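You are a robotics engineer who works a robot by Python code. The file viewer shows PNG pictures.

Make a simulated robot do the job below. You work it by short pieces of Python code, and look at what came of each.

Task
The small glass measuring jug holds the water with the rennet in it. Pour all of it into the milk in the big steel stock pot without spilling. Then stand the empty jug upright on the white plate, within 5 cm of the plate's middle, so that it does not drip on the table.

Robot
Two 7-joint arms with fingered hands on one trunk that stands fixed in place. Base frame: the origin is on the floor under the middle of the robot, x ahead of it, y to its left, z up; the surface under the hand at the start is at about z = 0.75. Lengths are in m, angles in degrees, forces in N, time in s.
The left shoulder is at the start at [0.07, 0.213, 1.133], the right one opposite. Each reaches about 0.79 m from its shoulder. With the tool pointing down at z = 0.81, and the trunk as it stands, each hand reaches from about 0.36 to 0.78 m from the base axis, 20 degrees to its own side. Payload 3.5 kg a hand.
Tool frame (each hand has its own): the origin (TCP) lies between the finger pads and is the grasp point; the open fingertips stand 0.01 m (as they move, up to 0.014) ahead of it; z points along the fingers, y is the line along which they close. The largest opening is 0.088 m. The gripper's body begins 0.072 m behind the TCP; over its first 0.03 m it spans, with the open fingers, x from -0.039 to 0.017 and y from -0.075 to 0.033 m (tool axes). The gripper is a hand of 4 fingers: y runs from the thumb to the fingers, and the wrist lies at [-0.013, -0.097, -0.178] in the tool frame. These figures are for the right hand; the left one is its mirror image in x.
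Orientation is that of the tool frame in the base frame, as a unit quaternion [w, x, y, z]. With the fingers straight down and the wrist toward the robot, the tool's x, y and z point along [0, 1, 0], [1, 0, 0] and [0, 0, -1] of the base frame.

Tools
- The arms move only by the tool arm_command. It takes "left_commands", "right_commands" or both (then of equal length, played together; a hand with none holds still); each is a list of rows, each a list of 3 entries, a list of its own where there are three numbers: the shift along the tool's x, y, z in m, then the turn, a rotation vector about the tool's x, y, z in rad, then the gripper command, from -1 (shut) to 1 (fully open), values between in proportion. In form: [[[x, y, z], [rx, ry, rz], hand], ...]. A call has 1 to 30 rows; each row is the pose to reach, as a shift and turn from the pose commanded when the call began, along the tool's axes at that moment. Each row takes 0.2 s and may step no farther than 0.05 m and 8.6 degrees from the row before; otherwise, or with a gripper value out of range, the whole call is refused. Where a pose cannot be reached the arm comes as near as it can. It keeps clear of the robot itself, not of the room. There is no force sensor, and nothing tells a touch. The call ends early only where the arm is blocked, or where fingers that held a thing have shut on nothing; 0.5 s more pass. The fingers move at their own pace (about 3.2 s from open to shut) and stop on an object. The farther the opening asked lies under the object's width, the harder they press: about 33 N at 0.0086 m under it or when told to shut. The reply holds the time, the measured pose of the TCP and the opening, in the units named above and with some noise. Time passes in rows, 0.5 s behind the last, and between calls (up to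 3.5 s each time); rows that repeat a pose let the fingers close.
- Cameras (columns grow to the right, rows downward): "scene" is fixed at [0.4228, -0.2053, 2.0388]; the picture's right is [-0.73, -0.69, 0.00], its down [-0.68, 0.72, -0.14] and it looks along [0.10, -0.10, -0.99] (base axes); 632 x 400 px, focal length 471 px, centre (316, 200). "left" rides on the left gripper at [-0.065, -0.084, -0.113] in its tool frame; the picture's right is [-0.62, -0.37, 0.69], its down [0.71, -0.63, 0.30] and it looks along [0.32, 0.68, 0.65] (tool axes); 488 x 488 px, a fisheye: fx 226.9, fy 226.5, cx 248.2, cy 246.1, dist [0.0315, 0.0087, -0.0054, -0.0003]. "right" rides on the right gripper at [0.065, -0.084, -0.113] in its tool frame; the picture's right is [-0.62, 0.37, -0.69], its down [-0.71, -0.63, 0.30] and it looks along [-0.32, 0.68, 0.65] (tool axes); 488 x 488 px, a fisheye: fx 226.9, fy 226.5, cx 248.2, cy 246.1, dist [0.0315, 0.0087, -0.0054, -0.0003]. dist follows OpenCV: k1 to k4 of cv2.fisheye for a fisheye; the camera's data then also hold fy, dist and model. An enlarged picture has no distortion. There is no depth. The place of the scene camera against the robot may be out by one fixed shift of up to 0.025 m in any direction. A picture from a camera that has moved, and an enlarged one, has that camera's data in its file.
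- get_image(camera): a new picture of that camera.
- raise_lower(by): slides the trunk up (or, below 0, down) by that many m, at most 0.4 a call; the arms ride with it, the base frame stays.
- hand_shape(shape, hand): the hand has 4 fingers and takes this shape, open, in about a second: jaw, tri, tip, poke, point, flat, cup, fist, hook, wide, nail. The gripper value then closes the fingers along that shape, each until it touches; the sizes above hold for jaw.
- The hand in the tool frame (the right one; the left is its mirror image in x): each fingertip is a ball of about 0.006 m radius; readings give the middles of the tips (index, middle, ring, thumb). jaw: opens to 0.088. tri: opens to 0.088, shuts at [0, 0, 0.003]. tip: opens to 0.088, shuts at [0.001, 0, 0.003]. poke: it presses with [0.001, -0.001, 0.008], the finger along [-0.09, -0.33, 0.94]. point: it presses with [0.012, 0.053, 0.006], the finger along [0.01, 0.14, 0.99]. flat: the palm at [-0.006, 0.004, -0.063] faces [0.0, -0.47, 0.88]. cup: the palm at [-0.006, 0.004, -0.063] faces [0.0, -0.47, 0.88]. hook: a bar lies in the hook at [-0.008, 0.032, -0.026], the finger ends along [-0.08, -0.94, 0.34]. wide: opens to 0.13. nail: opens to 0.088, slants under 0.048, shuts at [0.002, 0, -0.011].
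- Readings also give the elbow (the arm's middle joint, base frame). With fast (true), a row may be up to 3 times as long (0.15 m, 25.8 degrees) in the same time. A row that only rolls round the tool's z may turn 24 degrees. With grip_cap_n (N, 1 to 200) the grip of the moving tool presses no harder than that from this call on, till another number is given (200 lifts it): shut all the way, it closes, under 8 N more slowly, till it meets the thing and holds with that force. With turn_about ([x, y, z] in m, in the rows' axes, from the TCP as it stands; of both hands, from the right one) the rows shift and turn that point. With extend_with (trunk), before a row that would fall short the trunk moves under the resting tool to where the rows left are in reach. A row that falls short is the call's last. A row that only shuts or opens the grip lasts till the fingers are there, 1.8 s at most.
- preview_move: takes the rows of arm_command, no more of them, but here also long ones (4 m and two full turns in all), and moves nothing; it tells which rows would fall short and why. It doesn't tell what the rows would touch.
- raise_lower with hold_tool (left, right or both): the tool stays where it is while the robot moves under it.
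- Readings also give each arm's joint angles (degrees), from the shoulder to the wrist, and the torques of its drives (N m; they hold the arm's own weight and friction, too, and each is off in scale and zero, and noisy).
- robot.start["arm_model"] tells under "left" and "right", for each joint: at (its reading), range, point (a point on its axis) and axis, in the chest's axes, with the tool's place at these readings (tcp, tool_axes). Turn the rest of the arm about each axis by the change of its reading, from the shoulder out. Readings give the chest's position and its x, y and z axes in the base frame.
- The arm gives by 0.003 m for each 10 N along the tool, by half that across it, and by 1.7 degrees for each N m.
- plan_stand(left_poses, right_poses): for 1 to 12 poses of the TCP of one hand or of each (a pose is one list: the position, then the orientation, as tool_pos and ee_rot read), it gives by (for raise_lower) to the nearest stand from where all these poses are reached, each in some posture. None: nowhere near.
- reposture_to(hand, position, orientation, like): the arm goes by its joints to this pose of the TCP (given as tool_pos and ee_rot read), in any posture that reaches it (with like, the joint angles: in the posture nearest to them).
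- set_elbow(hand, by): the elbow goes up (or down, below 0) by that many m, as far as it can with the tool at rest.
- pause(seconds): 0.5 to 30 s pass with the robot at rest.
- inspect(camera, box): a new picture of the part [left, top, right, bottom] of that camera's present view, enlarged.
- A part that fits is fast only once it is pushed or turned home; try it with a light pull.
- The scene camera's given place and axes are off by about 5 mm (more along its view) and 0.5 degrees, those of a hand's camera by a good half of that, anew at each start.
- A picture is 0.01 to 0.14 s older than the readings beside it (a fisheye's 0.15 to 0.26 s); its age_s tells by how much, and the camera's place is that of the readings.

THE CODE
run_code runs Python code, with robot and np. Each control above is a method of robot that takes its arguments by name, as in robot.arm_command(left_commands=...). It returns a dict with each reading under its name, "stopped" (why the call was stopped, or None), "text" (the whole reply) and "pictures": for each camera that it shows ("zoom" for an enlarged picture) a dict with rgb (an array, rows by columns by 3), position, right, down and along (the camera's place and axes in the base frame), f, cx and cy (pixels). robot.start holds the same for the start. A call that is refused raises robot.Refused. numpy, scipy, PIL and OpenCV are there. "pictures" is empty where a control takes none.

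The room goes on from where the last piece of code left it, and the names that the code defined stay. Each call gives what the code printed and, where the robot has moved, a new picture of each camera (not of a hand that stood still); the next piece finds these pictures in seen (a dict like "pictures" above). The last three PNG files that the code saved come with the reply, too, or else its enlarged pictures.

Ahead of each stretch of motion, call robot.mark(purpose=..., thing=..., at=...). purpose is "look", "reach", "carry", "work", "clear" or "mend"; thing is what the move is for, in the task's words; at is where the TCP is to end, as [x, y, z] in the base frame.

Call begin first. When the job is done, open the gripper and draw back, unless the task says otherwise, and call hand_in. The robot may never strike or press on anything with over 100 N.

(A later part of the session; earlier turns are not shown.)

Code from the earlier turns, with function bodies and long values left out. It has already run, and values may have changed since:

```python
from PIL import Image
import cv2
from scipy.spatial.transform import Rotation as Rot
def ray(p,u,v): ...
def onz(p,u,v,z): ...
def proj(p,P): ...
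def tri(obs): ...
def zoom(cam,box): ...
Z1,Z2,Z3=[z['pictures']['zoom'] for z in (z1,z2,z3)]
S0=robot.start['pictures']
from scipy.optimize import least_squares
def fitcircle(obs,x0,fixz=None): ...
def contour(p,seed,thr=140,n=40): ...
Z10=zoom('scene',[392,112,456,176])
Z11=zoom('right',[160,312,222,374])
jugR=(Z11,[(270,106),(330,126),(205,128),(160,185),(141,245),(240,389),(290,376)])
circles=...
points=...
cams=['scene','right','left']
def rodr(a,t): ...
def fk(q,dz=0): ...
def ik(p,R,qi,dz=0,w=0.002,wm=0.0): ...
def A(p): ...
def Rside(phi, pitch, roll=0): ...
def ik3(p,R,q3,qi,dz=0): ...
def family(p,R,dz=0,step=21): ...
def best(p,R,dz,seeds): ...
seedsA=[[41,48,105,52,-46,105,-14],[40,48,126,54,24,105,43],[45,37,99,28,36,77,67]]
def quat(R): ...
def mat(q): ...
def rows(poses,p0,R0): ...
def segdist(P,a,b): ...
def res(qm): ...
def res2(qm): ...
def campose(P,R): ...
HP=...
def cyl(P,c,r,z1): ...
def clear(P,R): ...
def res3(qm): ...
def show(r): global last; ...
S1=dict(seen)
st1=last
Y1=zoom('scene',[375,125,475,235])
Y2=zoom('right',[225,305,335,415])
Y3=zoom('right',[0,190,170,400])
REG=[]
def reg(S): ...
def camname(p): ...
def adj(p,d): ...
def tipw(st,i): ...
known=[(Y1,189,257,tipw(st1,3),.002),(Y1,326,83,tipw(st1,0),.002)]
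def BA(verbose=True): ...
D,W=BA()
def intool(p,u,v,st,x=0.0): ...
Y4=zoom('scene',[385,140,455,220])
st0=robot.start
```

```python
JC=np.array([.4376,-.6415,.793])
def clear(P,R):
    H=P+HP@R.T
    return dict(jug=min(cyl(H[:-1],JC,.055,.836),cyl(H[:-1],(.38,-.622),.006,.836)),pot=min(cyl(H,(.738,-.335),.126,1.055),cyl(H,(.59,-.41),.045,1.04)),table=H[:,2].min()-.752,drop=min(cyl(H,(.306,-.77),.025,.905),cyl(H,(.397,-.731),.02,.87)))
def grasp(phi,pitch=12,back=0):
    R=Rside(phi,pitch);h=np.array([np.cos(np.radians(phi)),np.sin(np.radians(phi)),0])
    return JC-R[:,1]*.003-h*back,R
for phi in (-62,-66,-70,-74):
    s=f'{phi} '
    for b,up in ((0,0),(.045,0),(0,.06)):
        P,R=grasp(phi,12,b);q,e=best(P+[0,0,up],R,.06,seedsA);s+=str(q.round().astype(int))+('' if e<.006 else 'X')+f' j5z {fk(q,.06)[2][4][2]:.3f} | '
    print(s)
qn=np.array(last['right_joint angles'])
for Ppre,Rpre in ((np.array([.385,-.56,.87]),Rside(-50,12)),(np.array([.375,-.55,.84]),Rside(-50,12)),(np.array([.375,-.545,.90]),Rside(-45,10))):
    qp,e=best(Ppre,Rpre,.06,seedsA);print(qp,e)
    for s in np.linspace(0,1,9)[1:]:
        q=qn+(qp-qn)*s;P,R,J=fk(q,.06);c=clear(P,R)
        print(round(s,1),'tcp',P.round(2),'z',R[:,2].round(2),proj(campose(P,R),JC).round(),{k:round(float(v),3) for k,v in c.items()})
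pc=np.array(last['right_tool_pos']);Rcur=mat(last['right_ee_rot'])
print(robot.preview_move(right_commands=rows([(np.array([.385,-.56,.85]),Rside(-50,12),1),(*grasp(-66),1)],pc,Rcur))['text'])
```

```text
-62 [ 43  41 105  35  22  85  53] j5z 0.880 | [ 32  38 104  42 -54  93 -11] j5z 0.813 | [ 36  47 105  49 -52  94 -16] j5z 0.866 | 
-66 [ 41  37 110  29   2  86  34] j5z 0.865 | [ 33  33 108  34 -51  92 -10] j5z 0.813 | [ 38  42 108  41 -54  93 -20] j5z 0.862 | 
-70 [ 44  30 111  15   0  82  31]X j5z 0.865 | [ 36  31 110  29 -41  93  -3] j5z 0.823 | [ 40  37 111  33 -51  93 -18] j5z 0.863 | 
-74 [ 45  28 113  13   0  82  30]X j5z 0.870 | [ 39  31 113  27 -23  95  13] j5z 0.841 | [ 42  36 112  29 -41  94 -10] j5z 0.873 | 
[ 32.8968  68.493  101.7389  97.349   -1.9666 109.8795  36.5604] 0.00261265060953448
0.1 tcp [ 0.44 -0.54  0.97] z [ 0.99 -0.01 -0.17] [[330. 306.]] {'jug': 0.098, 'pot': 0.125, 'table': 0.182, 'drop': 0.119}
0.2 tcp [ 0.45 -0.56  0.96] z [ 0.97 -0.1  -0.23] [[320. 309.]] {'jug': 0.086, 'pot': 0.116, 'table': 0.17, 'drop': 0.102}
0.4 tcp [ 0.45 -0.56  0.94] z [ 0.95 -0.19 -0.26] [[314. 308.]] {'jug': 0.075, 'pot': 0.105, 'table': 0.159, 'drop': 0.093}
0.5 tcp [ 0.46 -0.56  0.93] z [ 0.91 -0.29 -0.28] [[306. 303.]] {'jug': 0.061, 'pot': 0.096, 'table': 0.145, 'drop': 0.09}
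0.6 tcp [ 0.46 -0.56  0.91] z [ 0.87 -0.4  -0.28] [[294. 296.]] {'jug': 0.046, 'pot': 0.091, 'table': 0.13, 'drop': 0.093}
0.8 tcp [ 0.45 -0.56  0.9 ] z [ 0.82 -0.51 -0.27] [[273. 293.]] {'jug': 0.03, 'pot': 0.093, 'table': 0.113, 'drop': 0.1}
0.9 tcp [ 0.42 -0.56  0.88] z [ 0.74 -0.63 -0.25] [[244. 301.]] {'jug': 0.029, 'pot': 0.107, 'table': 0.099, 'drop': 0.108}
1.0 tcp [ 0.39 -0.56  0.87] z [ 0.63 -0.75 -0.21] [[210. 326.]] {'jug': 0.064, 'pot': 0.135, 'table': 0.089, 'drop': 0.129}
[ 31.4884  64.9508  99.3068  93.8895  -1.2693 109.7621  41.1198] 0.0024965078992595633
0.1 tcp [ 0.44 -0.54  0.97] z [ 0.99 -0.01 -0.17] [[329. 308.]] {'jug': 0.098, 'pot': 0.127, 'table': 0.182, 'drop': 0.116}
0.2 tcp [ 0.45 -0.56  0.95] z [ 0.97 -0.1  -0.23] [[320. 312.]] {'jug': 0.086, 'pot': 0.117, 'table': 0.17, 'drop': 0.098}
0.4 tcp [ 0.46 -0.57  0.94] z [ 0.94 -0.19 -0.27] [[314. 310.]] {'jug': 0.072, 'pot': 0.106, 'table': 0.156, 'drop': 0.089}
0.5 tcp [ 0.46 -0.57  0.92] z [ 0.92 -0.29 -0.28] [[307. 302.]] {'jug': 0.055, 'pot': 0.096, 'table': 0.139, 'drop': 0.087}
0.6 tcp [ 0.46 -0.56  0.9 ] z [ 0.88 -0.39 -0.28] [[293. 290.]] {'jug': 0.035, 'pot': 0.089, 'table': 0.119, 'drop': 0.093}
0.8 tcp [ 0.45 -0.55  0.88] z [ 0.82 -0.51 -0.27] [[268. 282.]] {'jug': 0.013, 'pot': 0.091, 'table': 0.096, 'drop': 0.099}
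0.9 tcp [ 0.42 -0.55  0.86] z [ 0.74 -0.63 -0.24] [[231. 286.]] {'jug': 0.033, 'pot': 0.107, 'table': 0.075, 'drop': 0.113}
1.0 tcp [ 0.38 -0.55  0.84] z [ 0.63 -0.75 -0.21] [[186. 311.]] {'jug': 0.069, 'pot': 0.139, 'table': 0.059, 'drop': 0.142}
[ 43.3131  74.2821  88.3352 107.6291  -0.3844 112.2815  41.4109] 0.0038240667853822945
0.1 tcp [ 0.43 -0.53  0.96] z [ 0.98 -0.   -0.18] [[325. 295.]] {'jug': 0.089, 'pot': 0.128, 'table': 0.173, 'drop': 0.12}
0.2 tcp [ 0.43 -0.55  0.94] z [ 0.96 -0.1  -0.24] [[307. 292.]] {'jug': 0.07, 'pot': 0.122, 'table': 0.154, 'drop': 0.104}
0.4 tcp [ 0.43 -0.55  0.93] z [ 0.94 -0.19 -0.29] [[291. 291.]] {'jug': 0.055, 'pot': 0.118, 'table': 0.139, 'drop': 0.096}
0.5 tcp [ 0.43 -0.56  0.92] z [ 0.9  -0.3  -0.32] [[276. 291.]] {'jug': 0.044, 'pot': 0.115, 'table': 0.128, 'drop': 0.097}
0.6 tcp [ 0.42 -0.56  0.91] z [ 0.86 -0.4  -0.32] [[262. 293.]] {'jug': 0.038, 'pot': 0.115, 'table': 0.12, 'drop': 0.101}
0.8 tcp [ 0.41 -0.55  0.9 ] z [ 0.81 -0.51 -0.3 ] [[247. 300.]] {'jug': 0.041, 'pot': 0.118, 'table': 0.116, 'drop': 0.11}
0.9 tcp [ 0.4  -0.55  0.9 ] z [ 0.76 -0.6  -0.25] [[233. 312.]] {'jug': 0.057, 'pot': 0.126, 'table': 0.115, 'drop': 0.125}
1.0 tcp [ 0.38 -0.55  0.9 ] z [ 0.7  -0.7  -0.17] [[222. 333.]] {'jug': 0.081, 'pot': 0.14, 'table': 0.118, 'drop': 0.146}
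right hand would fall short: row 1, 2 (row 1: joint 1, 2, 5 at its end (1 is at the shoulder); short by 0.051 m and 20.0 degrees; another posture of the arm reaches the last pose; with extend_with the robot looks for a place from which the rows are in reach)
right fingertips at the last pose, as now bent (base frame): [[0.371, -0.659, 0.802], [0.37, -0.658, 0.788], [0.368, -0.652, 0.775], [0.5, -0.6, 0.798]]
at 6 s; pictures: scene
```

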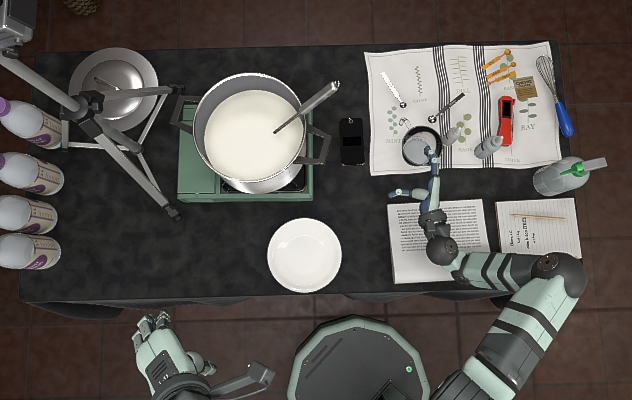

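```python
Ppre,Rpre=np.array([.384,-.562,.875]),Rside(-49,12)
qp,e=best(Ppre,Rpre,.06,seedsA);print(qp,e)
mc=min(min(clear(*fk(qn+(qp-qn)*s,.06)[:2]).values()) for s in np.linspace(0,1,21));print(mc)
if mc>.028:
    robot.mark(purpose='reach',thing='small glass measuring jug',at=[float(x) for x in Ppre])
    r=robot.reposture_to(hand='right',position=[float(x) for x in Ppre],orientation=quat(Rpre),like=[float(x) for x in qp]);show(r)
```

```text
[ 33.8011  69.9799 100.4538  98.8429  -1.9351 109.2868  36.7351] 0.002454384743417982
0.02662378414989667
at 6 s; pictures: none, as the robot has not moved
```

```python
Ppre,Rpre=np.array([.384,-.562,.885]),Rside(-49,12)
qp,e=best(Ppre,Rpre,.06,seedsA);print(qp,e)
mc=min(min(clear(*fk(qn+(qp-qn)*s,.06)[:2]).values()) for s in np.linspace(0,1,21));print(mc)
if mc>.026:
    robot.mark(purpose='reach',thing='small glass measuring jug',at=[float(x) for x in Ppre])
    r=robot.reposture_to(hand='right',position=[float(x) for x in Ppre],orientation=quat(Rpre),like=[float(x) for x in qp]);show(r)
```

```text
[ 33.8633  71.2431 101.3612 100.7331  -2.1334 109.9489  35.5599] 0.0027099087292384847
0.032493799530709626
{'stopped': None, 't': 10.5, 'right_tool_pos': [0.3843, -0.5622, 0.8863], 'right_ee_rot': [0.258, 0.707, -0.323, 0.573], 'right_gripper_width': 0.1293, 'right_fingertips': [[0.0059, 0.0708, -0.0109], [-0.0087, 0.0708, -0.0108], [-0.0226, 0.0713, -0.014], [0.0002, -0.0711, -0.0132]], 'right_joint angles': [37.5, 71.7, 96.3, 101.7, -5.8, 110.5, 33.8], 'right_joint torques': [7.22, 9.03, 4.84, 1.44, -0.42, 0.5, -0.03], 'right_elbow': [0.1446, -0.4829, 1.1005], 'chest position': [0.0016, -0.003, 1.1925]}
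at 11 s; pictures: scene, right
```

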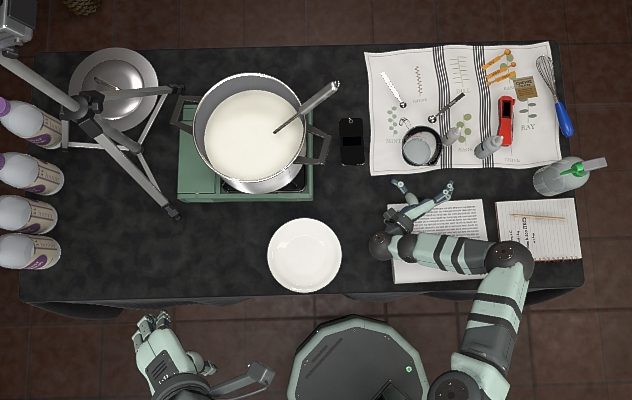

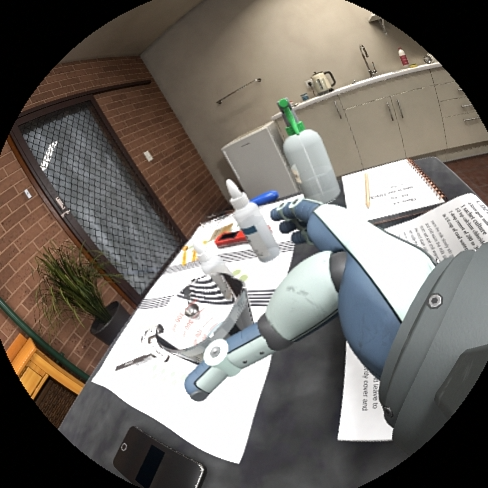

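```python
S2=dict(seen);st2=last;reg(S2)
X1=zoom('scene',[385,112,465,208])
X2=zoom('right',[135,250,275,390])
X3=zoom('scene',[392,112,456,176])
```

```text
at 11 s; pictures: 030_zoom.png, 031_zoom.png, 032_zoom.png
```

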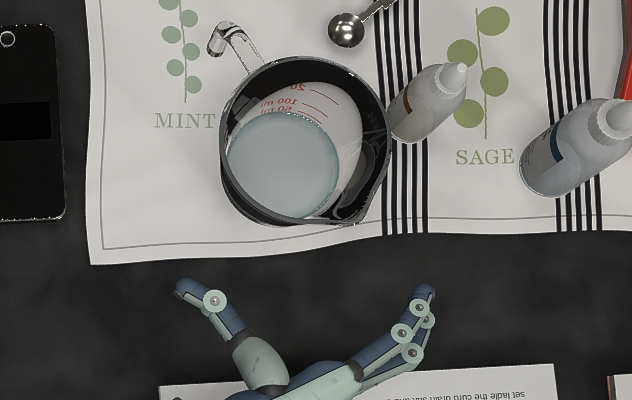

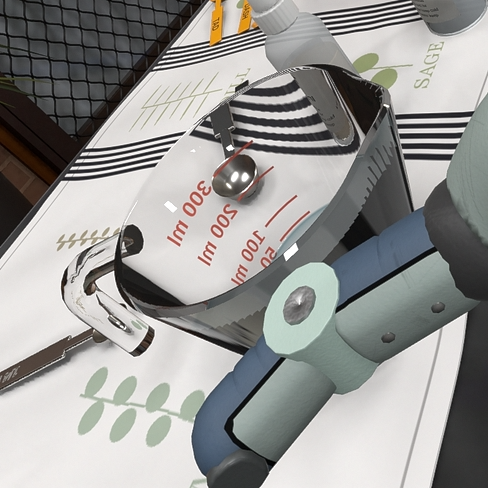

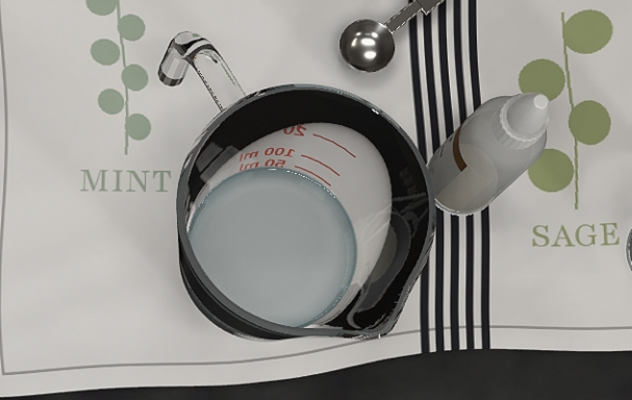

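```python
jugX=(X2,[(320,67),(280,73),(225,105),(175,156),(135,208),(117,262),(135,303),(180,310),(240,289),(290,252)])
circles['jug']=([(X3,[(300,88),(181,200),(433,195),(210,130),(390,118),(195,265),(232,310),(275,328)]),jugR,jugX],[.4376,-.6415,.834,.054])
points['spout']=[(X3,384,336),(X2,387,91),(Z11,141,365)]
points['handle end']=[(Z10,168,78),(Z11,330,105),(X2,144,343)]
points['scoop']=[(X3,367,45),(X2,235,177)];points.pop('scoop')
points['towel'].append((S2['right'],240,463))
points['dropper2'].append((S2['right'],228,180))
points['btn'].append((S2['right'],124.5,446.5))
known+=[(X1,184,288,tipw(st2,3),.002),(X1,423,293,tipw(st2,0),.002)]
D,W=BA()
def overlay(p,curves,name):
    im=np.ascontiguousarray(p['rgb'].astype(np.uint8));im=cv2.resize(im,None,fx=2,fy=2,interpolation=cv2.INTER_CUBIC)
    for c in curves:
        for u,v in proj(A(p),c): cv2.circle(im,(int(2*u),int(2*v)),2,(255,0,255),-1)
    Image.fromarray(im).save(name)
def circ(c,z,r): t=np.linspace(0,2*np.pi,60);return np.stack([c[0]+r*np.cos(t),c[1]+r*np.sin(t),z+0*t],1)
j=W['jug']
for p,n in ((X2,'o1.png'),(X3,'o2.png')): overlay(p,[circ(j,j[2],j[3]),circ(j,.754,.0405)],n)
for k in('spout','handle end'): d=W[k][:2]-j[:2];print(k,np.degrees(np.arctan2(d[1],d[0])),np.hypot(*d))
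```

```text
scene [-0.0038 -0.0074 -0.0055  0.0027  0.0094 -0.0073]
right [-0.0002  0.003   0.0011 -0.0016  0.0046 -0.0006]
left [ 0.0002  0.      0.0035 -0.0073  0.0008  0.0013]
pot [ 0.7363 -0.3345  1.0511  0.1236] [0.003  0.0017 0.0028 0.0011]
plate [ 0.4658 -0.2188  0.7725  0.0991] [0.0018 0.0014 0.0047 0.0008]
jug [ 0.437  -0.6412  0.835   0.0536] [0.0009 0.0017 0.002  0.0005]
water [ 0.4365 -0.6416  0.768   0.0374] [0.0013 0.0028 0.0057 0.0007]
spoon end [ 0.6385 -0.5012  1.1676] [0.002  0.0018 0.0019]
spoon milk [ 0.7094 -0.3737  0.966 ] [0.0031 0.0024 0.0051]
hc1 [ 0.5623 -0.3883  1.0309] [0.002  0.0017 0.0038]
hc2 [ 0.5964 -0.448   1.0295] [0.0022 0.0021 0.0037]
towel [ 0.4854 -0.5065  0.7512] [0.0017 0.0016 0.0043]
btn [ 0.6324 -0.5811  0.7581] [0.0022 0.002  0.0036]
dropper [ 0.3973 -0.7304  0.8706] [0.0015 0.0044 0.0072]
towel2 [ 0.7473 -0.7628  0.7485] [0.0037 0.005  0.0074]
M [ 0.5166 -0.606   0.7559] [0.0023 0.0032 0.0079]
handle end [ 0.5217 -0.6639  0.7789] [0.0017 0.0026 0.0036]
handle top [ 0.5251 -0.6671  0.8183] [0.0022 0.0035 0.0068]
towel in [ 0.4863 -0.5202  0.7505] [0.002  0.0018 0.0053]
dropper2 [ 0.3056 -0.7698  0.9044] [0.0015 0.0028 0.0024]
spout [ 0.3767 -0.6213  0.8388] [0.0011 0.0024 0.0033]
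0.46143035513012653 2.900852072915595
spout 161.71164614799272 0.06344190442000383
handle end -15.0345202493578 0.08768253585033506
at 11 s; pictures: o1.png, o2.png
```

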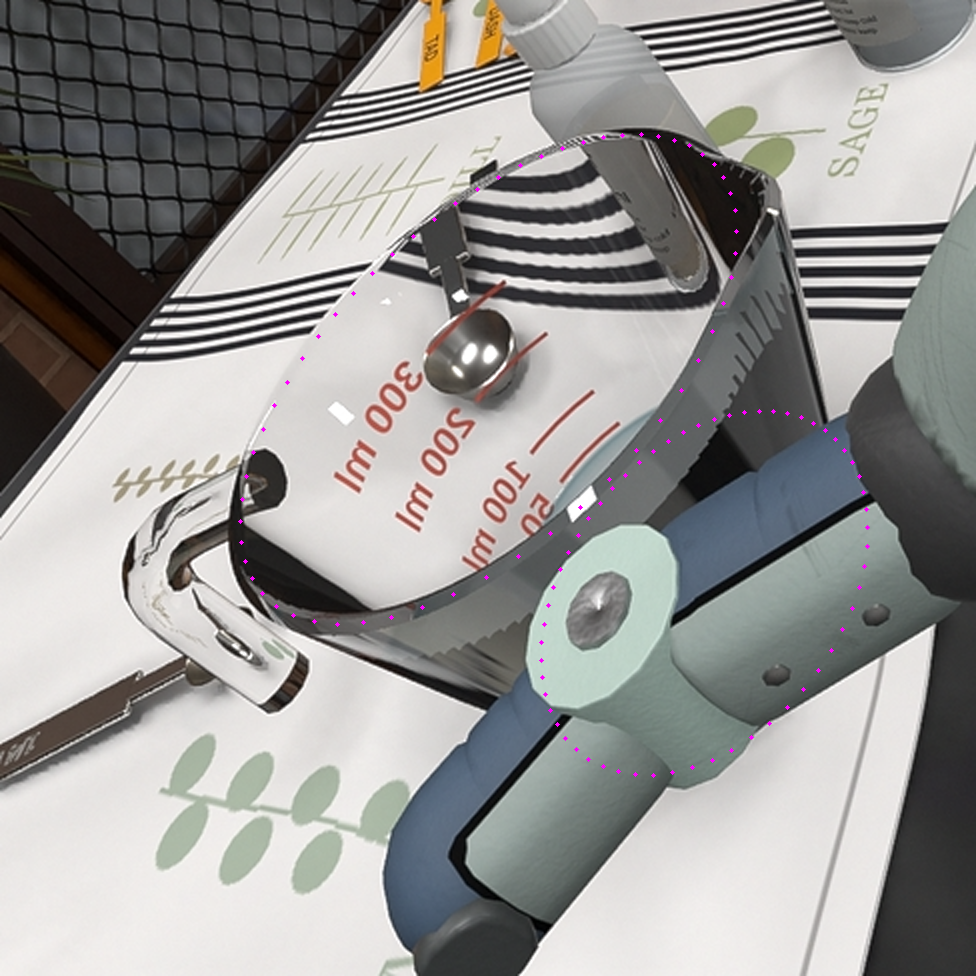

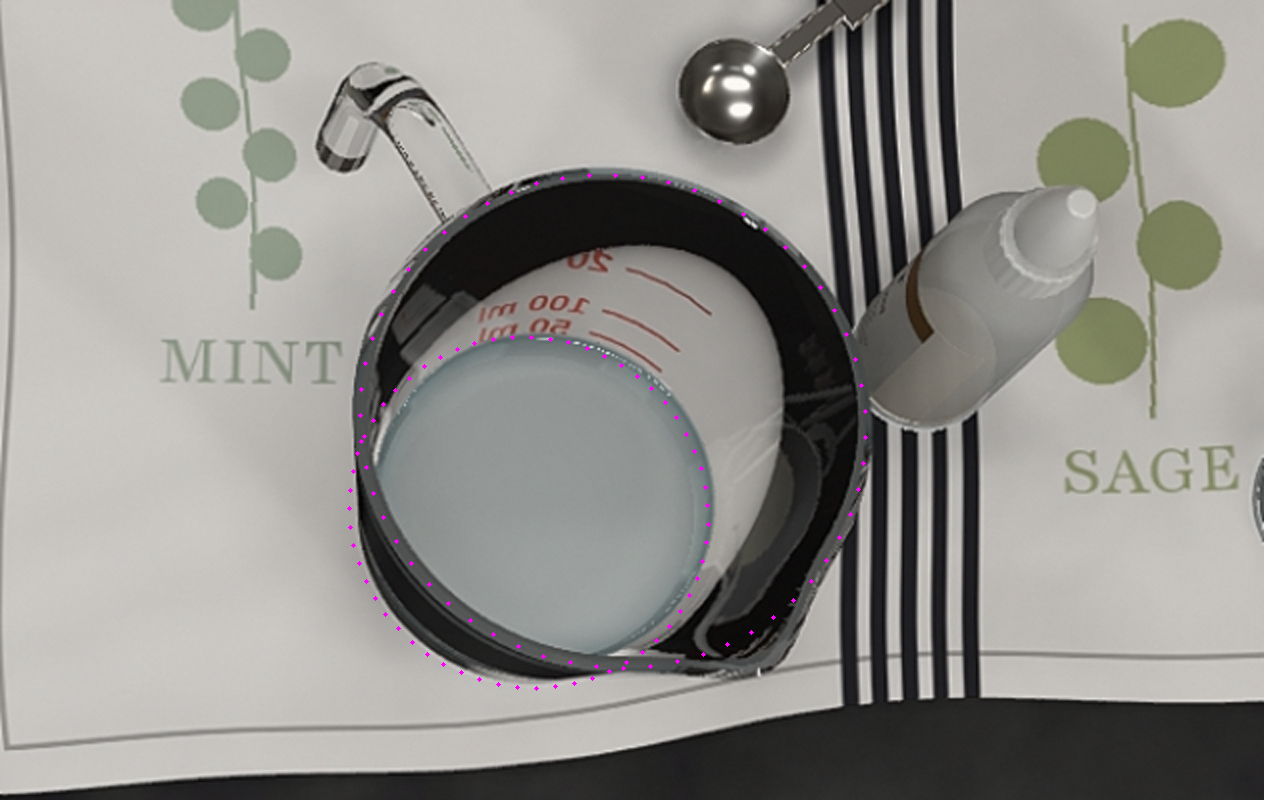

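```python
JC=np.array([.437,-.6412,.751]);sp=np.radians(162.5);sd=np.array([np.cos(sp),np.sin(sp),0]);sn=np.array([-sd[1],sd[0],0])
for u,v in [(387,91),(391,105),(399,150),(406,180),(413,208)]:
    o,d=ray(A(X2),u,v);P=o+d*((JC-o)@sn)/(d@sn);h=P[2]-.751;print('h',round(h,4),'r',round((P-JC)@sd,4),'cone',round(.039+.0163*h/.084,4))
for n,u,v,x in [('DIP',419,308,.012),('PIP',402,333,.016),('MCP',355,368,.012),('mid PIP',412,353,.0),('mid DIP',427,321,-.002),('th IP',215,301,.008),('th MCP',243,338,.003),('th base',272,388,.005)]:
    print(n,intool(X1,u,v,st2,x))
X4=zoom('scene',[388,172,460,232])
X5=zoom('right',[255,185,365,295])
```

```text
h 0.0875 r 0.0634 cone 0.056
h 0.0811 r 0.0616 cone 0.0547
h 0.0603 r 0.0541 cone 0.0507
h 0.045 r 0.0493 cone 0.0477
h 0.0297 r 0.0446 cone 0.0448
DIP [ 0.012   0.0648 -0.0268]
PIP [ 0.016   0.0525 -0.0448]
MCP [ 0.012   0.0249 -0.0666]
mid PIP [ 0.      0.0627 -0.0509]
mid DIP [-0.002   0.0736 -0.0291]
th IP [ 0.008  -0.0556 -0.0266]
th MCP [ 0.003  -0.0384 -0.0474]
th base [ 0.005  -0.0227 -0.0788]
at 11 s; pictures: 033_zoom.png, 034_zoom.png
```

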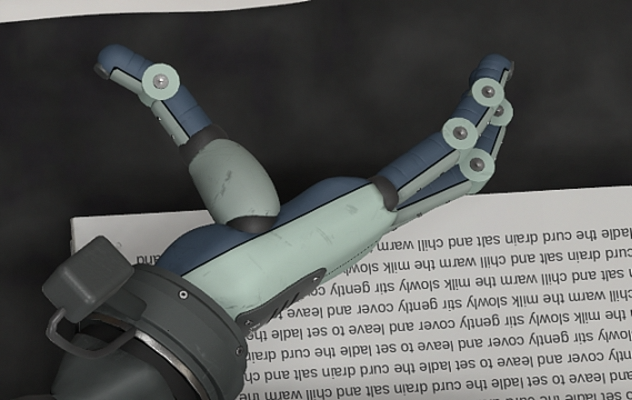

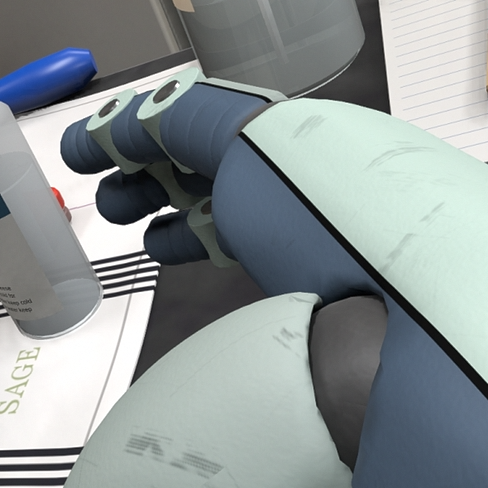

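```python
FING={'idx':([(.011,.024,-.066),(.009,.0523,-.0435),(.007,.0648,-.0256),(.0059,.0708,-.0109)],[.007,.0065,.006,.006],1),
'mid':([(-.006,.027,-.067),(-.007,.0625,-.050),(-.008,.073,-.028),(-.0087,.0708,-.0108)],[.007,.0065,.006,.006],1),
'ring':([(-.022,.024,-.068),(-.022,.056,-.048),(-.0225,.068,-.029),(-.0226,.0713,-.014)],[.007,.0065,.006,.006],1),
'th':([(.005,-.018,-.085),(.004,-.03,-.062),(.003,-.039,-.046),(.001,-.056,-.025),(0,-.0711,-.0132)],[.008,.013,.009,.007,.0065],-1)}
def jugd(Pw):
    d=Pw-JC;h=d[:,2];a=np.degrees(np.arctan2(d[:,:2]@sn[:2],d[:,:2]@sd[:2]))
    r=.039+.0163*h/.084+np.clip((h-.03)/.054,0,1)*.008*np.clip(1-abs(a)/30,0,1)
    return (np.hypot(d[:,0],d[:,1])-r)*.98
def grasp(phi,pitch,h,yc,zc):
    R=Rside(phi,pitch);f=np.array([np.cos(np.radians(phi)),np.sin(np.radians(phi)),0])
    return JC+[0,0,h]-R[:,1]*yc-f*zc,R
def contacts(P,R):
    s=''
    for n,(J,rad,sg) in FING.items():
        J=np.array(J);t=np.linspace(0,len(J)-1,60);L=np.stack([np.interp(t,range(len(J)),J[:,k]) for k in range(3)],1);rr=np.interp(t,range(len(J)),rad)
        for a in np.arange(0,50,.25):
            Lw=P+((L-J[0])@rodr(np.array([1,0,0]),np.radians(a*sg)).T+J[0])@R.T;g=jugd(Lw)-rr
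            if g.min()<0: break
        i=g.argmin();d=Lw[i]-JC;f=R[:,2]*[1,1,0];f/=np.linalg.norm(f)
        s+=f'{n}: rot {a:4.1f} seg {t[i]:.1f} ang {np.degrees(np.arctan2(-d@f,sg*d@R[:,1])):3.0f} h {d[2]:.3f} tipy {((Lw[-1]-P)@R[:,1]):.3f}| '
    return s
for pitch,h in ((14,.037),(10,.04)):
  for yc in (0,.004):
    for zc in (-.003,0,.003,.007,.012):
        print(pitch,yc,zc,contacts(*grasp(-66,pitch,h,yc,zc)))
```

```text
14 0 -0.003 idx: rot  1.8 seg 0.6 ang  48 h 0.059 tipy 0.069| mid: rot 18.8 seg 3.0 ang  -1 h 0.028 tipy 0.050| ring: rot 21.8 seg 3.0 ang   3 h 0.015 tipy 0.048| th: rot  0.0 seg 2.0 ang  47 h 0.051 tipy -0.071| 
14 0 0 idx: rot  7.8 seg 0.8 ang  43 h 0.057 tipy 0.063| mid: rot 18.8 seg 3.0 ang   2 h 0.028 tipy 0.050| ring: rot 22.0 seg 3.0 ang   7 h 0.015 tipy 0.048| th: rot  1.0 seg 2.0 ang  48 h 0.051 tipy -0.070| 
14 0 0.003 idx: rot 12.2 seg 0.9 ang  42 h 0.056 tipy 0.058| mid: rot 18.8 seg 3.0 ang   5 h 0.028 tipy 0.050| ring: rot 22.5 seg 3.0 ang  10 h 0.015 tipy 0.047| th: rot  3.8 seg 2.3 ang  44 h 0.049 tipy -0.066| 
14 0 0.007 idx: rot 16.0 seg 1.5 ang  33 h 0.051 tipy 0.054| mid: rot 19.2 seg 3.0 ang  10 h 0.028 tipy 0.050| ring: rot 23.0 seg 3.0 ang  15 h 0.015 tipy 0.046| th: rot  6.8 seg 2.6 ang  40 h 0.046 tipy -0.062| 
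14 0 0.012 idx: rot 17.2 seg 3.0 ang  11 h 0.043 tipy 0.052| mid: rot 20.2 seg 3.0 ang  15 h 0.028 tipy 0.049| ring: rot 24.2 seg 3.0 ang  21 h 0.015 tipy 0.045| th: rot 10.0 seg 2.8 ang  38 h 0.044 tipy -0.058| 
14 0.004 -0.003 idx: rot  0.0 seg 0.7 ang  49 h 0.059 tipy 0.071| mid: rot 15.2 seg 3.0 ang   0 h 0.029 tipy 0.054| ring: rot 18.5 seg 3.0 ang   5 h 0.016 tipy 0.052| th: rot  1.8 seg 1.9 ang  46 h 0.051 tipy -0.069| 
14 0.004 0 idx: rot  2.2 seg 0.8 ang  47 h 0.058 tipy 0.069| mid: rot 15.2 seg 3.0 ang   4 h 0.029 tipy 0.054| ring: rot 18.8 seg 3.0 ang   8 h 0.015 tipy 0.051| th: rot  4.8 seg 2.2 ang  43 h 0.049 tipy -0.065| 
14 0.004 0.003 idx: rot  7.2 seg 0.9 ang  44 h 0.056 tipy 0.063| mid: rot 15.5 seg 3.0 ang   7 h 0.029 tipy 0.054| ring: rot 19.2 seg 3.0 ang  12 h 0.015 tipy 0.051| th: rot  7.2 seg 2.4 ang  40 h 0.048 tipy -0.062| 
14 0.004 0.007 idx: rot 11.2 seg 1.3 ang  39 h 0.053 tipy 0.059| mid: rot 16.0 seg 3.0 ang  11 h 0.029 tipy 0.054| ring: rot 20.0 seg 3.0 ang  16 h 0.015 tipy 0.050| th: rot 10.0 seg 2.6 ang  39 h 0.046 tipy -0.058| 
14 0.004 0.012 idx: rot 14.0 seg 2.7 ang  17 h 0.044 tipy 0.056| mid: rot 17.0 seg 3.0 ang  17 h 0.029 tipy 0.052| ring: rot 21.2 seg 3.0 ang  22 h 0.015 tipy 0.049| th: rot 12.8 seg 2.9 ang  35 h 0.043 tipy -0.054| 
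10 0 -0.003 idx: rot  4.8 seg 0.7 ang  45 h 0.058 tipy 0.066| mid: rot 18.2 seg 3.0 ang  -2 h 0.031 tipy 0.051| ring: rot 21.2 seg 3.0 ang   2 h 0.018 tipy 0.049| th: rot  0.0 seg 2.0 ang  46 h 0.051 tipy -0.071| 
10 0 0 idx: rot  9.5 seg 0.9 ang  42 h 0.057 tipy 0.061| mid: rot 18.2 seg 3.0 ang   2 h 0.031 tipy 0.051| ring: rot 21.5 seg 3.0 ang   5 h 0.018 tipy 0.048| th: rot  1.8 seg 2.2 ang  45 h 0.050 tipy -0.069| 
10 0 0.003 idx: rot 13.5 seg 0.9 ang  43 h 0.056 tipy 0.057| mid: rot 18.2 seg 3.0 ang   5 h 0.031 tipy 0.051| ring: rot 21.8 seg 3.0 ang   9 h 0.018 tipy 0.048| th: rot  4.2 seg 2.4 ang  43 h 0.049 tipy -0.066| 
10 0 0.007 idx: rot 16.0 seg 1.6 ang  31 h 0.052 tipy 0.054| mid: rot 18.8 seg 3.0 ang   9 h 0.031 tipy 0.050| ring: rot 22.5 seg 3.0 ang  13 h 0.018 tipy 0.047| th: rot  7.0 seg 2.6 ang  39 h 0.047 tipy -0.062| 
10 0 0.012 idx: rot 16.8 seg 2.9 ang  13 h 0.046 tipy 0.053| mid: rot 19.5 seg 3.0 ang  15 h 0.031 tipy 0.050| ring: rot 23.5 seg 3.0 ang  19 h 0.018 tipy 0.046| th: rot 10.0 seg 2.9 ang  37 h 0.045 tipy -0.058| 
10 0.004 -0.003 idx: rot  0.0 seg 0.7 ang  48 h 0.058 tipy 0.071| mid: rot 14.8 seg 3.0 ang  -0 h 0.032 tipy 0.055| ring: rot 18.0 seg 3.0 ang   3 h 0.018 tipy 0.052| th: rot  2.8 seg 2.0 ang  44 h 0.051 tipy -0.068| 
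10 0.004 0 idx: rot  4.5 seg 0.9 ang  45 h 0.057 tipy 0.066| mid: rot 14.8 seg 3.0 ang   3 h 0.032 tipy 0.055| ring: rot 18.2 seg 3.0 ang   7 h 0.018 tipy 0.052| th: rot  5.2 seg 2.2 ang  41 h 0.049 tipy -0.064| 
10 0.004 0.003 idx: rot  8.5 seg 1.1 ang  40 h 0.055 tipy 0.062| mid: rot 15.0 seg 3.0 ang   7 h 0.032 tipy 0.055| ring: rot 18.5 seg 3.0 ang  10 h 0.018 tipy 0.052| th: rot  7.5 seg 2.4 ang  39 h 0.048 tipy -0.061| 
10 0.004 0.007 idx: rot 11.5 seg 1.4 ang  37 h 0.053 tipy 0.059| mid: rot 15.5 seg 3.0 ang  11 h 0.032 tipy 0.054| ring: rot 19.2 seg 3.0 ang  15 h 0.018 tipy 0.051| th: rot 10.0 seg 2.6 ang  37 h 0.047 tipy -0.058| 
10 0.004 0.012 idx: rot 13.5 seg 2.7 ang  17 h 0.047 tipy 0.057| mid: rot 16.5 seg 3.0 ang  16 h 0.032 tipy 0.053| ring: rot 20.5 seg 3.0 ang  20 h 0.018 tipy 0.049| th: rot 12.8 seg 3.0 ang  33 h 0.044 tipy -0.054|
at 11 s; pictures: none, as the robot has not moved
```

```python
from scipy.spatial.transform import Slerp
PHI=-66
fwd=np.array([np.cos(np.radians(PHI)),np.sin(np.radians(PHI)),0]);side=np.array([fwd[1],-fwd[0],0])
Rg=Rside(PHI,14,-4);Pg=JC+[0,0,.038]-side*.004-fwd*.008
print(Rg,contacts(Pg,Rg))
def handpts():
    L=[];r=[]
    for n,(J,rad,sg) in FING.items():
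        J=np.array(J);t=np.linspace(0,len(J)-1,20);L.append(np.stack([np.interp(t,range(len(J)),J[:,k]) for k in range(3)],1));r.append(np.interp(t,range(len(J)),rad))
    return np.concatenate(L),np.concatenate(r)
HL,HR=handpts()
def jugclear(P,R):
    Lw=P+HL@R.T;g=jugd(Lw);top=Lw[:,2]-.836
    return float((np.where(top>0,np.hypot(np.maximum(g,0),top),g)-HR).min())
def cur(): return np.array(last['right_tool_pos']),mat(last['right_ee_rot'])
def ease(n): t=np.arange(1,n+1)/n;return t*t*(3-2*t)
def bez(c,s):
    c=[np.array(x,float) for x in c]
    while len(c)>1: c=[a+(b-a)*s for a,b in zip(c,c[1:])]
    return c[0]
def slerp(R0,R1,s): return R0@Rot.from_rotvec(Rot.from_matrix(R0.T@R1).as_rotvec()*s).as_matrix()
Pc,Rcm=Ppre.copy(),Rpre.copy()
Pe=Pg-fwd*.02+[0,0,.004];Re=Rside(-64,14,-4)
ps=[(bez([Pc,Pg-fwd*.05+[0,0,.02]+side*.006,Pe],s),slerp(Rcm,Re,s**1.2),1) for s in ease(11)]
print([round(jugclear(p,R),3) for p,R,g in ps],jugclear(Pg,Rg))
pv=robot.preview_move(right_commands=rows(ps+[(Pg,Rg,1)],Pc,Rcm));print(pv['text'])
def go(ps,**kw):
    global Pc,Rcm
    r=robot.arm_command(right_commands=rows(ps,Pc,Rcm),**kw);show(r)
    Pc,Rcm=ps[-1][0].copy(),ps[-1][1].copy()
    P,R=cur();print('err',P-Pc,np.degrees(Rot.from_matrix(R@Rcm.T).as_rotvec()))
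    return r
if 'fall short' not in pv['text'] or 'no row' in pv['text'].lower() or 'none' in pv['text'].lower():
    robot.mark(purpose='reach',thing='small glass measuring jug',at=[float(x) for x in Pg])
    r=go(ps)
```

```text
[[ 0.1619 -0.9045  0.3947]
 [-0.1921 -0.4212 -0.8864]
 [ 0.9679  0.0677 -0.2419]] idx: rot  8.0 seg 1.2 ang  40 h 0.059 tipy 0.063| mid: rot 15.8 seg 3.0 ang  11 h 0.033 tipy 0.054| ring: rot 20.5 seg 3.0 ang  16 h 0.020 tipy 0.049| th: rot 11.2 seg 2.7 ang  39 h 0.043 tipy -0.056| 
[0.057, 0.05, 0.041, 0.034, 0.027, 0.024, 0.022, 0.02, 0.018, 0.017, 0.016] 0.005038156044541002
every row is in reach
right fingertips at the last pose, as now bent (base frame): [[0.369, -0.652, 0.802], [0.367, -0.651, 0.788], [0.364, -0.645, 0.775], [0.496, -0.591, 0.787]]
{'stopped': None, 't': 13.0, 'right_tool_pos': [0.4292, -0.6141, 0.7933], 'right_ee_rot': [0.344, 0.682, -0.394, 0.511], 'right_gripper_width': 0.1293, 'right_fingertips': [[0.0059, 0.0708, -0.0109], [-0.0087, 0.0708, -0.0108], [-0.0226, 0.0713, -0.014], [0.0002, -0.0711, -0.0132]], 'right_joint angles': [35.3, 44.4, 108.7, 50.0, -7.9, 96.7, 23.3], 'right_joint torques': [10.12, 7.86, 3.84, 0.66, -0.51, 0.44, -0.1], 'right_elbow': [0.2112, -0.3995, 1.0105], 'chest position': [0.0021, -0.0028, 1.1925]}
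err [-0.0001 -0.0001  0.0003] [-0.023  -0.0841  0.0201]
at 13 s; pictures: scene, right
```

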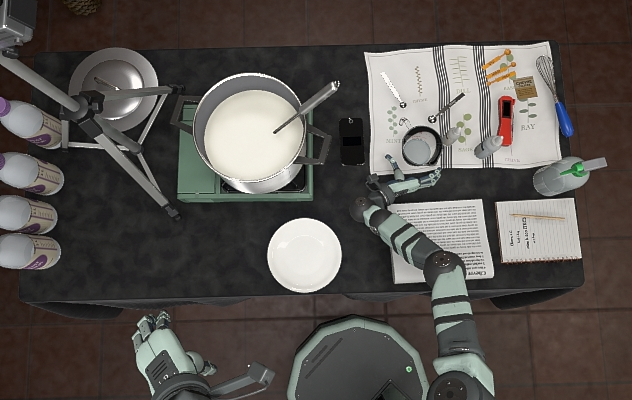

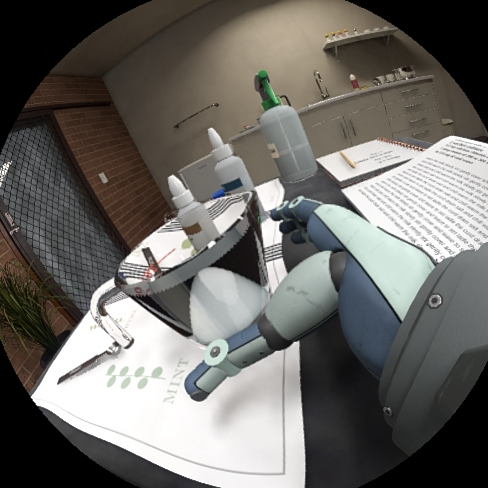

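```python
S3=dict(seen);st3=last;reg(S3)
V1=zoom('scene',[370,112,460,208]);V2=zoom('right',[85,175,285,375])
for p,n in ((V2,'o1.png'),(V1,'o2.png')): overlay(p,[circ(j,j[2],j[3]),circ(j,.754,.039),np.array([tipw(st3,0),tipw(st3,3),W['spout'],W['handle end']])],n)
print(tri([(A(S3['right']),284,474),(A(Z1),90,288),(A(Y2),317,309)]),tri([(A(S3['right']),176,405),(A(Z10),82,191)]))
```

```text
(array([ 0.4877, -0.5207,  0.7488]), [0.0023155206388540263, 0.0016625516737749579, 0.0006897555959969951]) (array([ 0.518 , -0.6074,  0.7491]), [0.0009877027053151303, 0.0009877027053150909])
at 13 s; pictures: o1.png, o2.png
```

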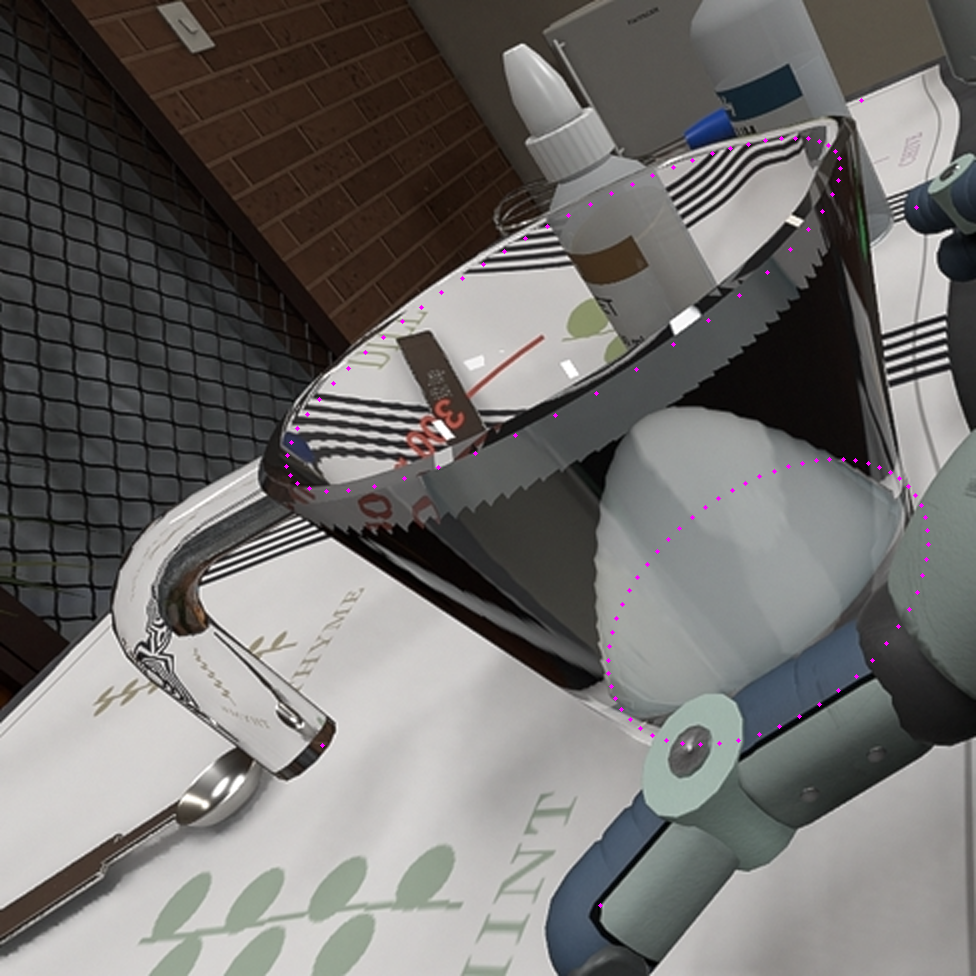

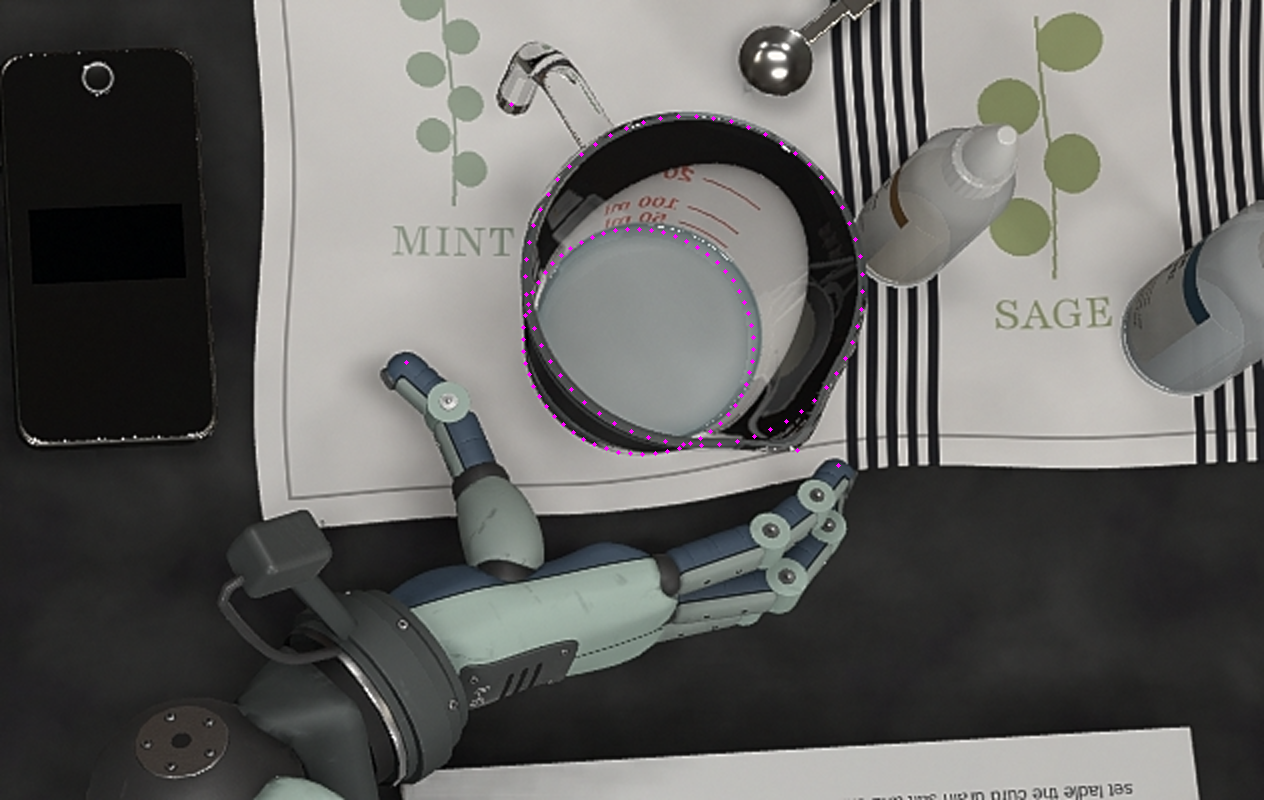

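```python
Rg=Rside(-67,14,-3);fwd=Rg[:,2]*[1,1,0];fwd/=np.linalg.norm(fwd);side=np.array([fwd[1],-fwd[0],0])
Pg=JC+[0,0,.037]-side*.004-fwd*.006
print(jugclear(Pg,Rg),contacts(Pg,Rg))
ps=[(Pc+(Pg-Pc)*s,slerp(Rcm,Rg,s),1) for s in ease(4)]+[(Pg,Rg,-1)]
print(robot.preview_move(right_commands=rows(ps,Pc,Rcm))['text'])
robot.mark(purpose='reach',thing='small glass measuring jug',at=[float(x) for x in Pg])
r=go(ps,grip_cap_n=30)
```

```text
0.004570555403134662 idx: rot  7.5 seg 1.2 ang  39 h 0.057 tipy 0.063| mid: rot 15.8 seg 3.0 ang   9 h 0.032 tipy 0.054| ring: rot 20.0 seg 3.0 ang  14 h 0.018 tipy 0.050| th: rot 10.2 seg 2.6 ang  40 h 0.044 tipy -0.057| 
every row is in reach
right fingertips at the last pose, as now bent (base frame): [[0.37, -0.653, 0.799], [0.368, -0.651, 0.785], [0.365, -0.645, 0.773], [0.498, -0.594, 0.787]]
{'stopped': None, 't': 17.2, 'right_tool_pos': [0.4377, -0.6331, 0.7868], 'right_ee_rot': [0.351, 0.669, -0.418, 0.505], 'right_gripper_width': 0.084, 'right_fingertips': [[0.0053, 0.05, 0.0012], [-0.0103, 0.0472, 0.0029], [-0.0235, 0.0415, 0.0009], [0.0008, -0.0456, 0.0033]], 'right_joint angles': [38.7, 37.2, 110.8, 32.7, -6.1, 88.8, 23.4], 'right_joint torques': [11.35, 7.14, 2.65, -0.01, -0.78, 0.47, 0.0], 'right_elbow': [0.2354, -0.3696, 1.0012], 'chest position': [0.0033, -0.0035, 1.1922]}
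err [-0.0006  0.001  -0.0012] [ 0.1841 -0.1287  0.1534]
at 17 s; pictures: scene, right
```

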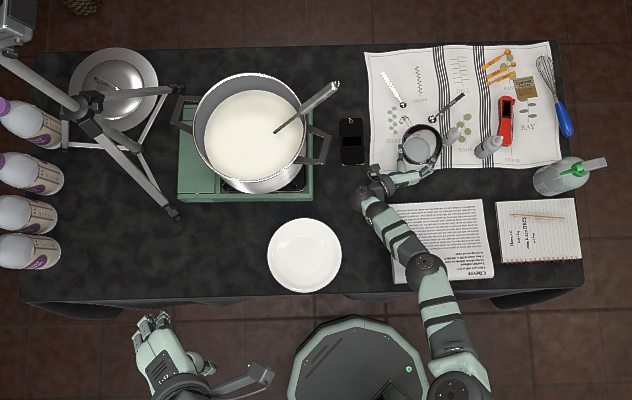

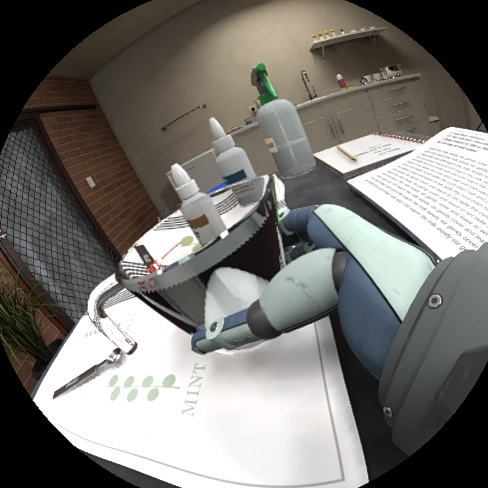

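```python
S4=dict(seen);st4=last;reg(S4)
V3=zoom('scene',[385,108,455,188]);V4=zoom('right',[85,165,305,385])
for p,n in ((V4,'o1.png'),(V3,'o2.png')): overlay(p,[circ(j,j[2],j[3]),circ(j,.754,.039),np.array([tipw(st4,0),tipw(st4,3),W['spout'],W['handle end']])],n)
r=robot.get_image(camera='right');print({k:r.get(k) for k in('t','right_gripper_width','right_fingertips')})
```

```text
{'t': None, 'right_gripper_width': None, 'right_fingertips': None}
at 17 s; pictures: o1.png, o2.png
```

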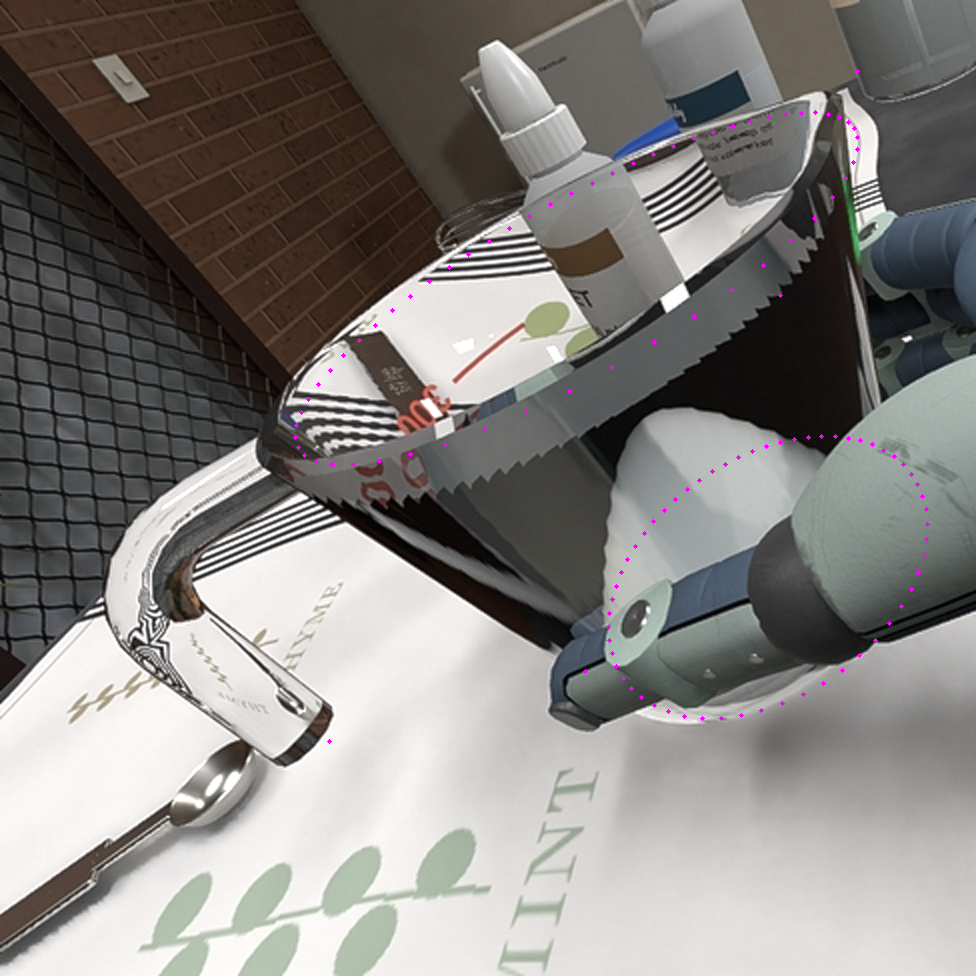

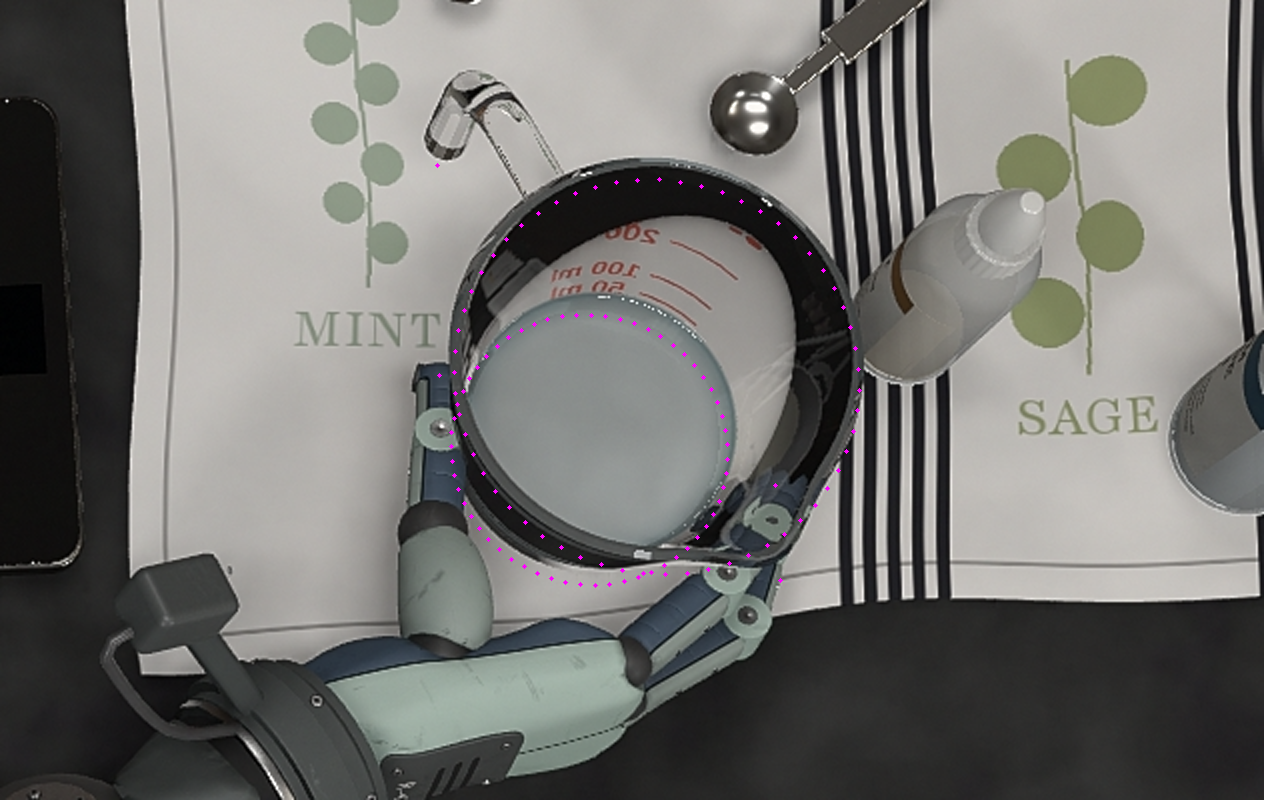

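```python
Pl=Pc+[0,0,.035]
robot.mark(purpose='carry',thing='small glass measuring jug',at=[float(x) for x in Pl])
r=go([(Pc+(Pl-Pc)*s,Rcm,-1) for s in ease(5)])
V5=zoom('scene',[385,108,455,188]);V6=zoom('right',[85,165,305,385]);st5=last
```

```text
{'stopped': None, 't': 18.5, 'right_tool_pos': [0.4383, -0.6336, 0.8224], 'right_ee_rot': [0.351, 0.67, -0.417, 0.503], 'right_gripper_width': 0.0839, 'right_fingertips': [[0.0044, 0.0483, 0.0014], [-0.0103, 0.0472, 0.0029], [-0.0225, 0.0411, 0.0011], [-0.0009, -0.0459, 0.0026]], 'right_joint angles': [37.6, 46.3, 112.7, 49.9, -6.3, 97.2, 20.4], 'right_joint torques': [12.31, 9.28, 4.06, 0.25, -0.9, 0.84, 0.08], 'right_elbow': [0.2176, -0.4101, 1.0217], 'chest position': [0.0043, -0.0028, 1.1918]}
err [-0.      0.0005 -0.0006] [0.2627 0.1228 0.197 ]
at 19 s; pictures: scene, right, 047_zoom.png, 048_zoom.png
```

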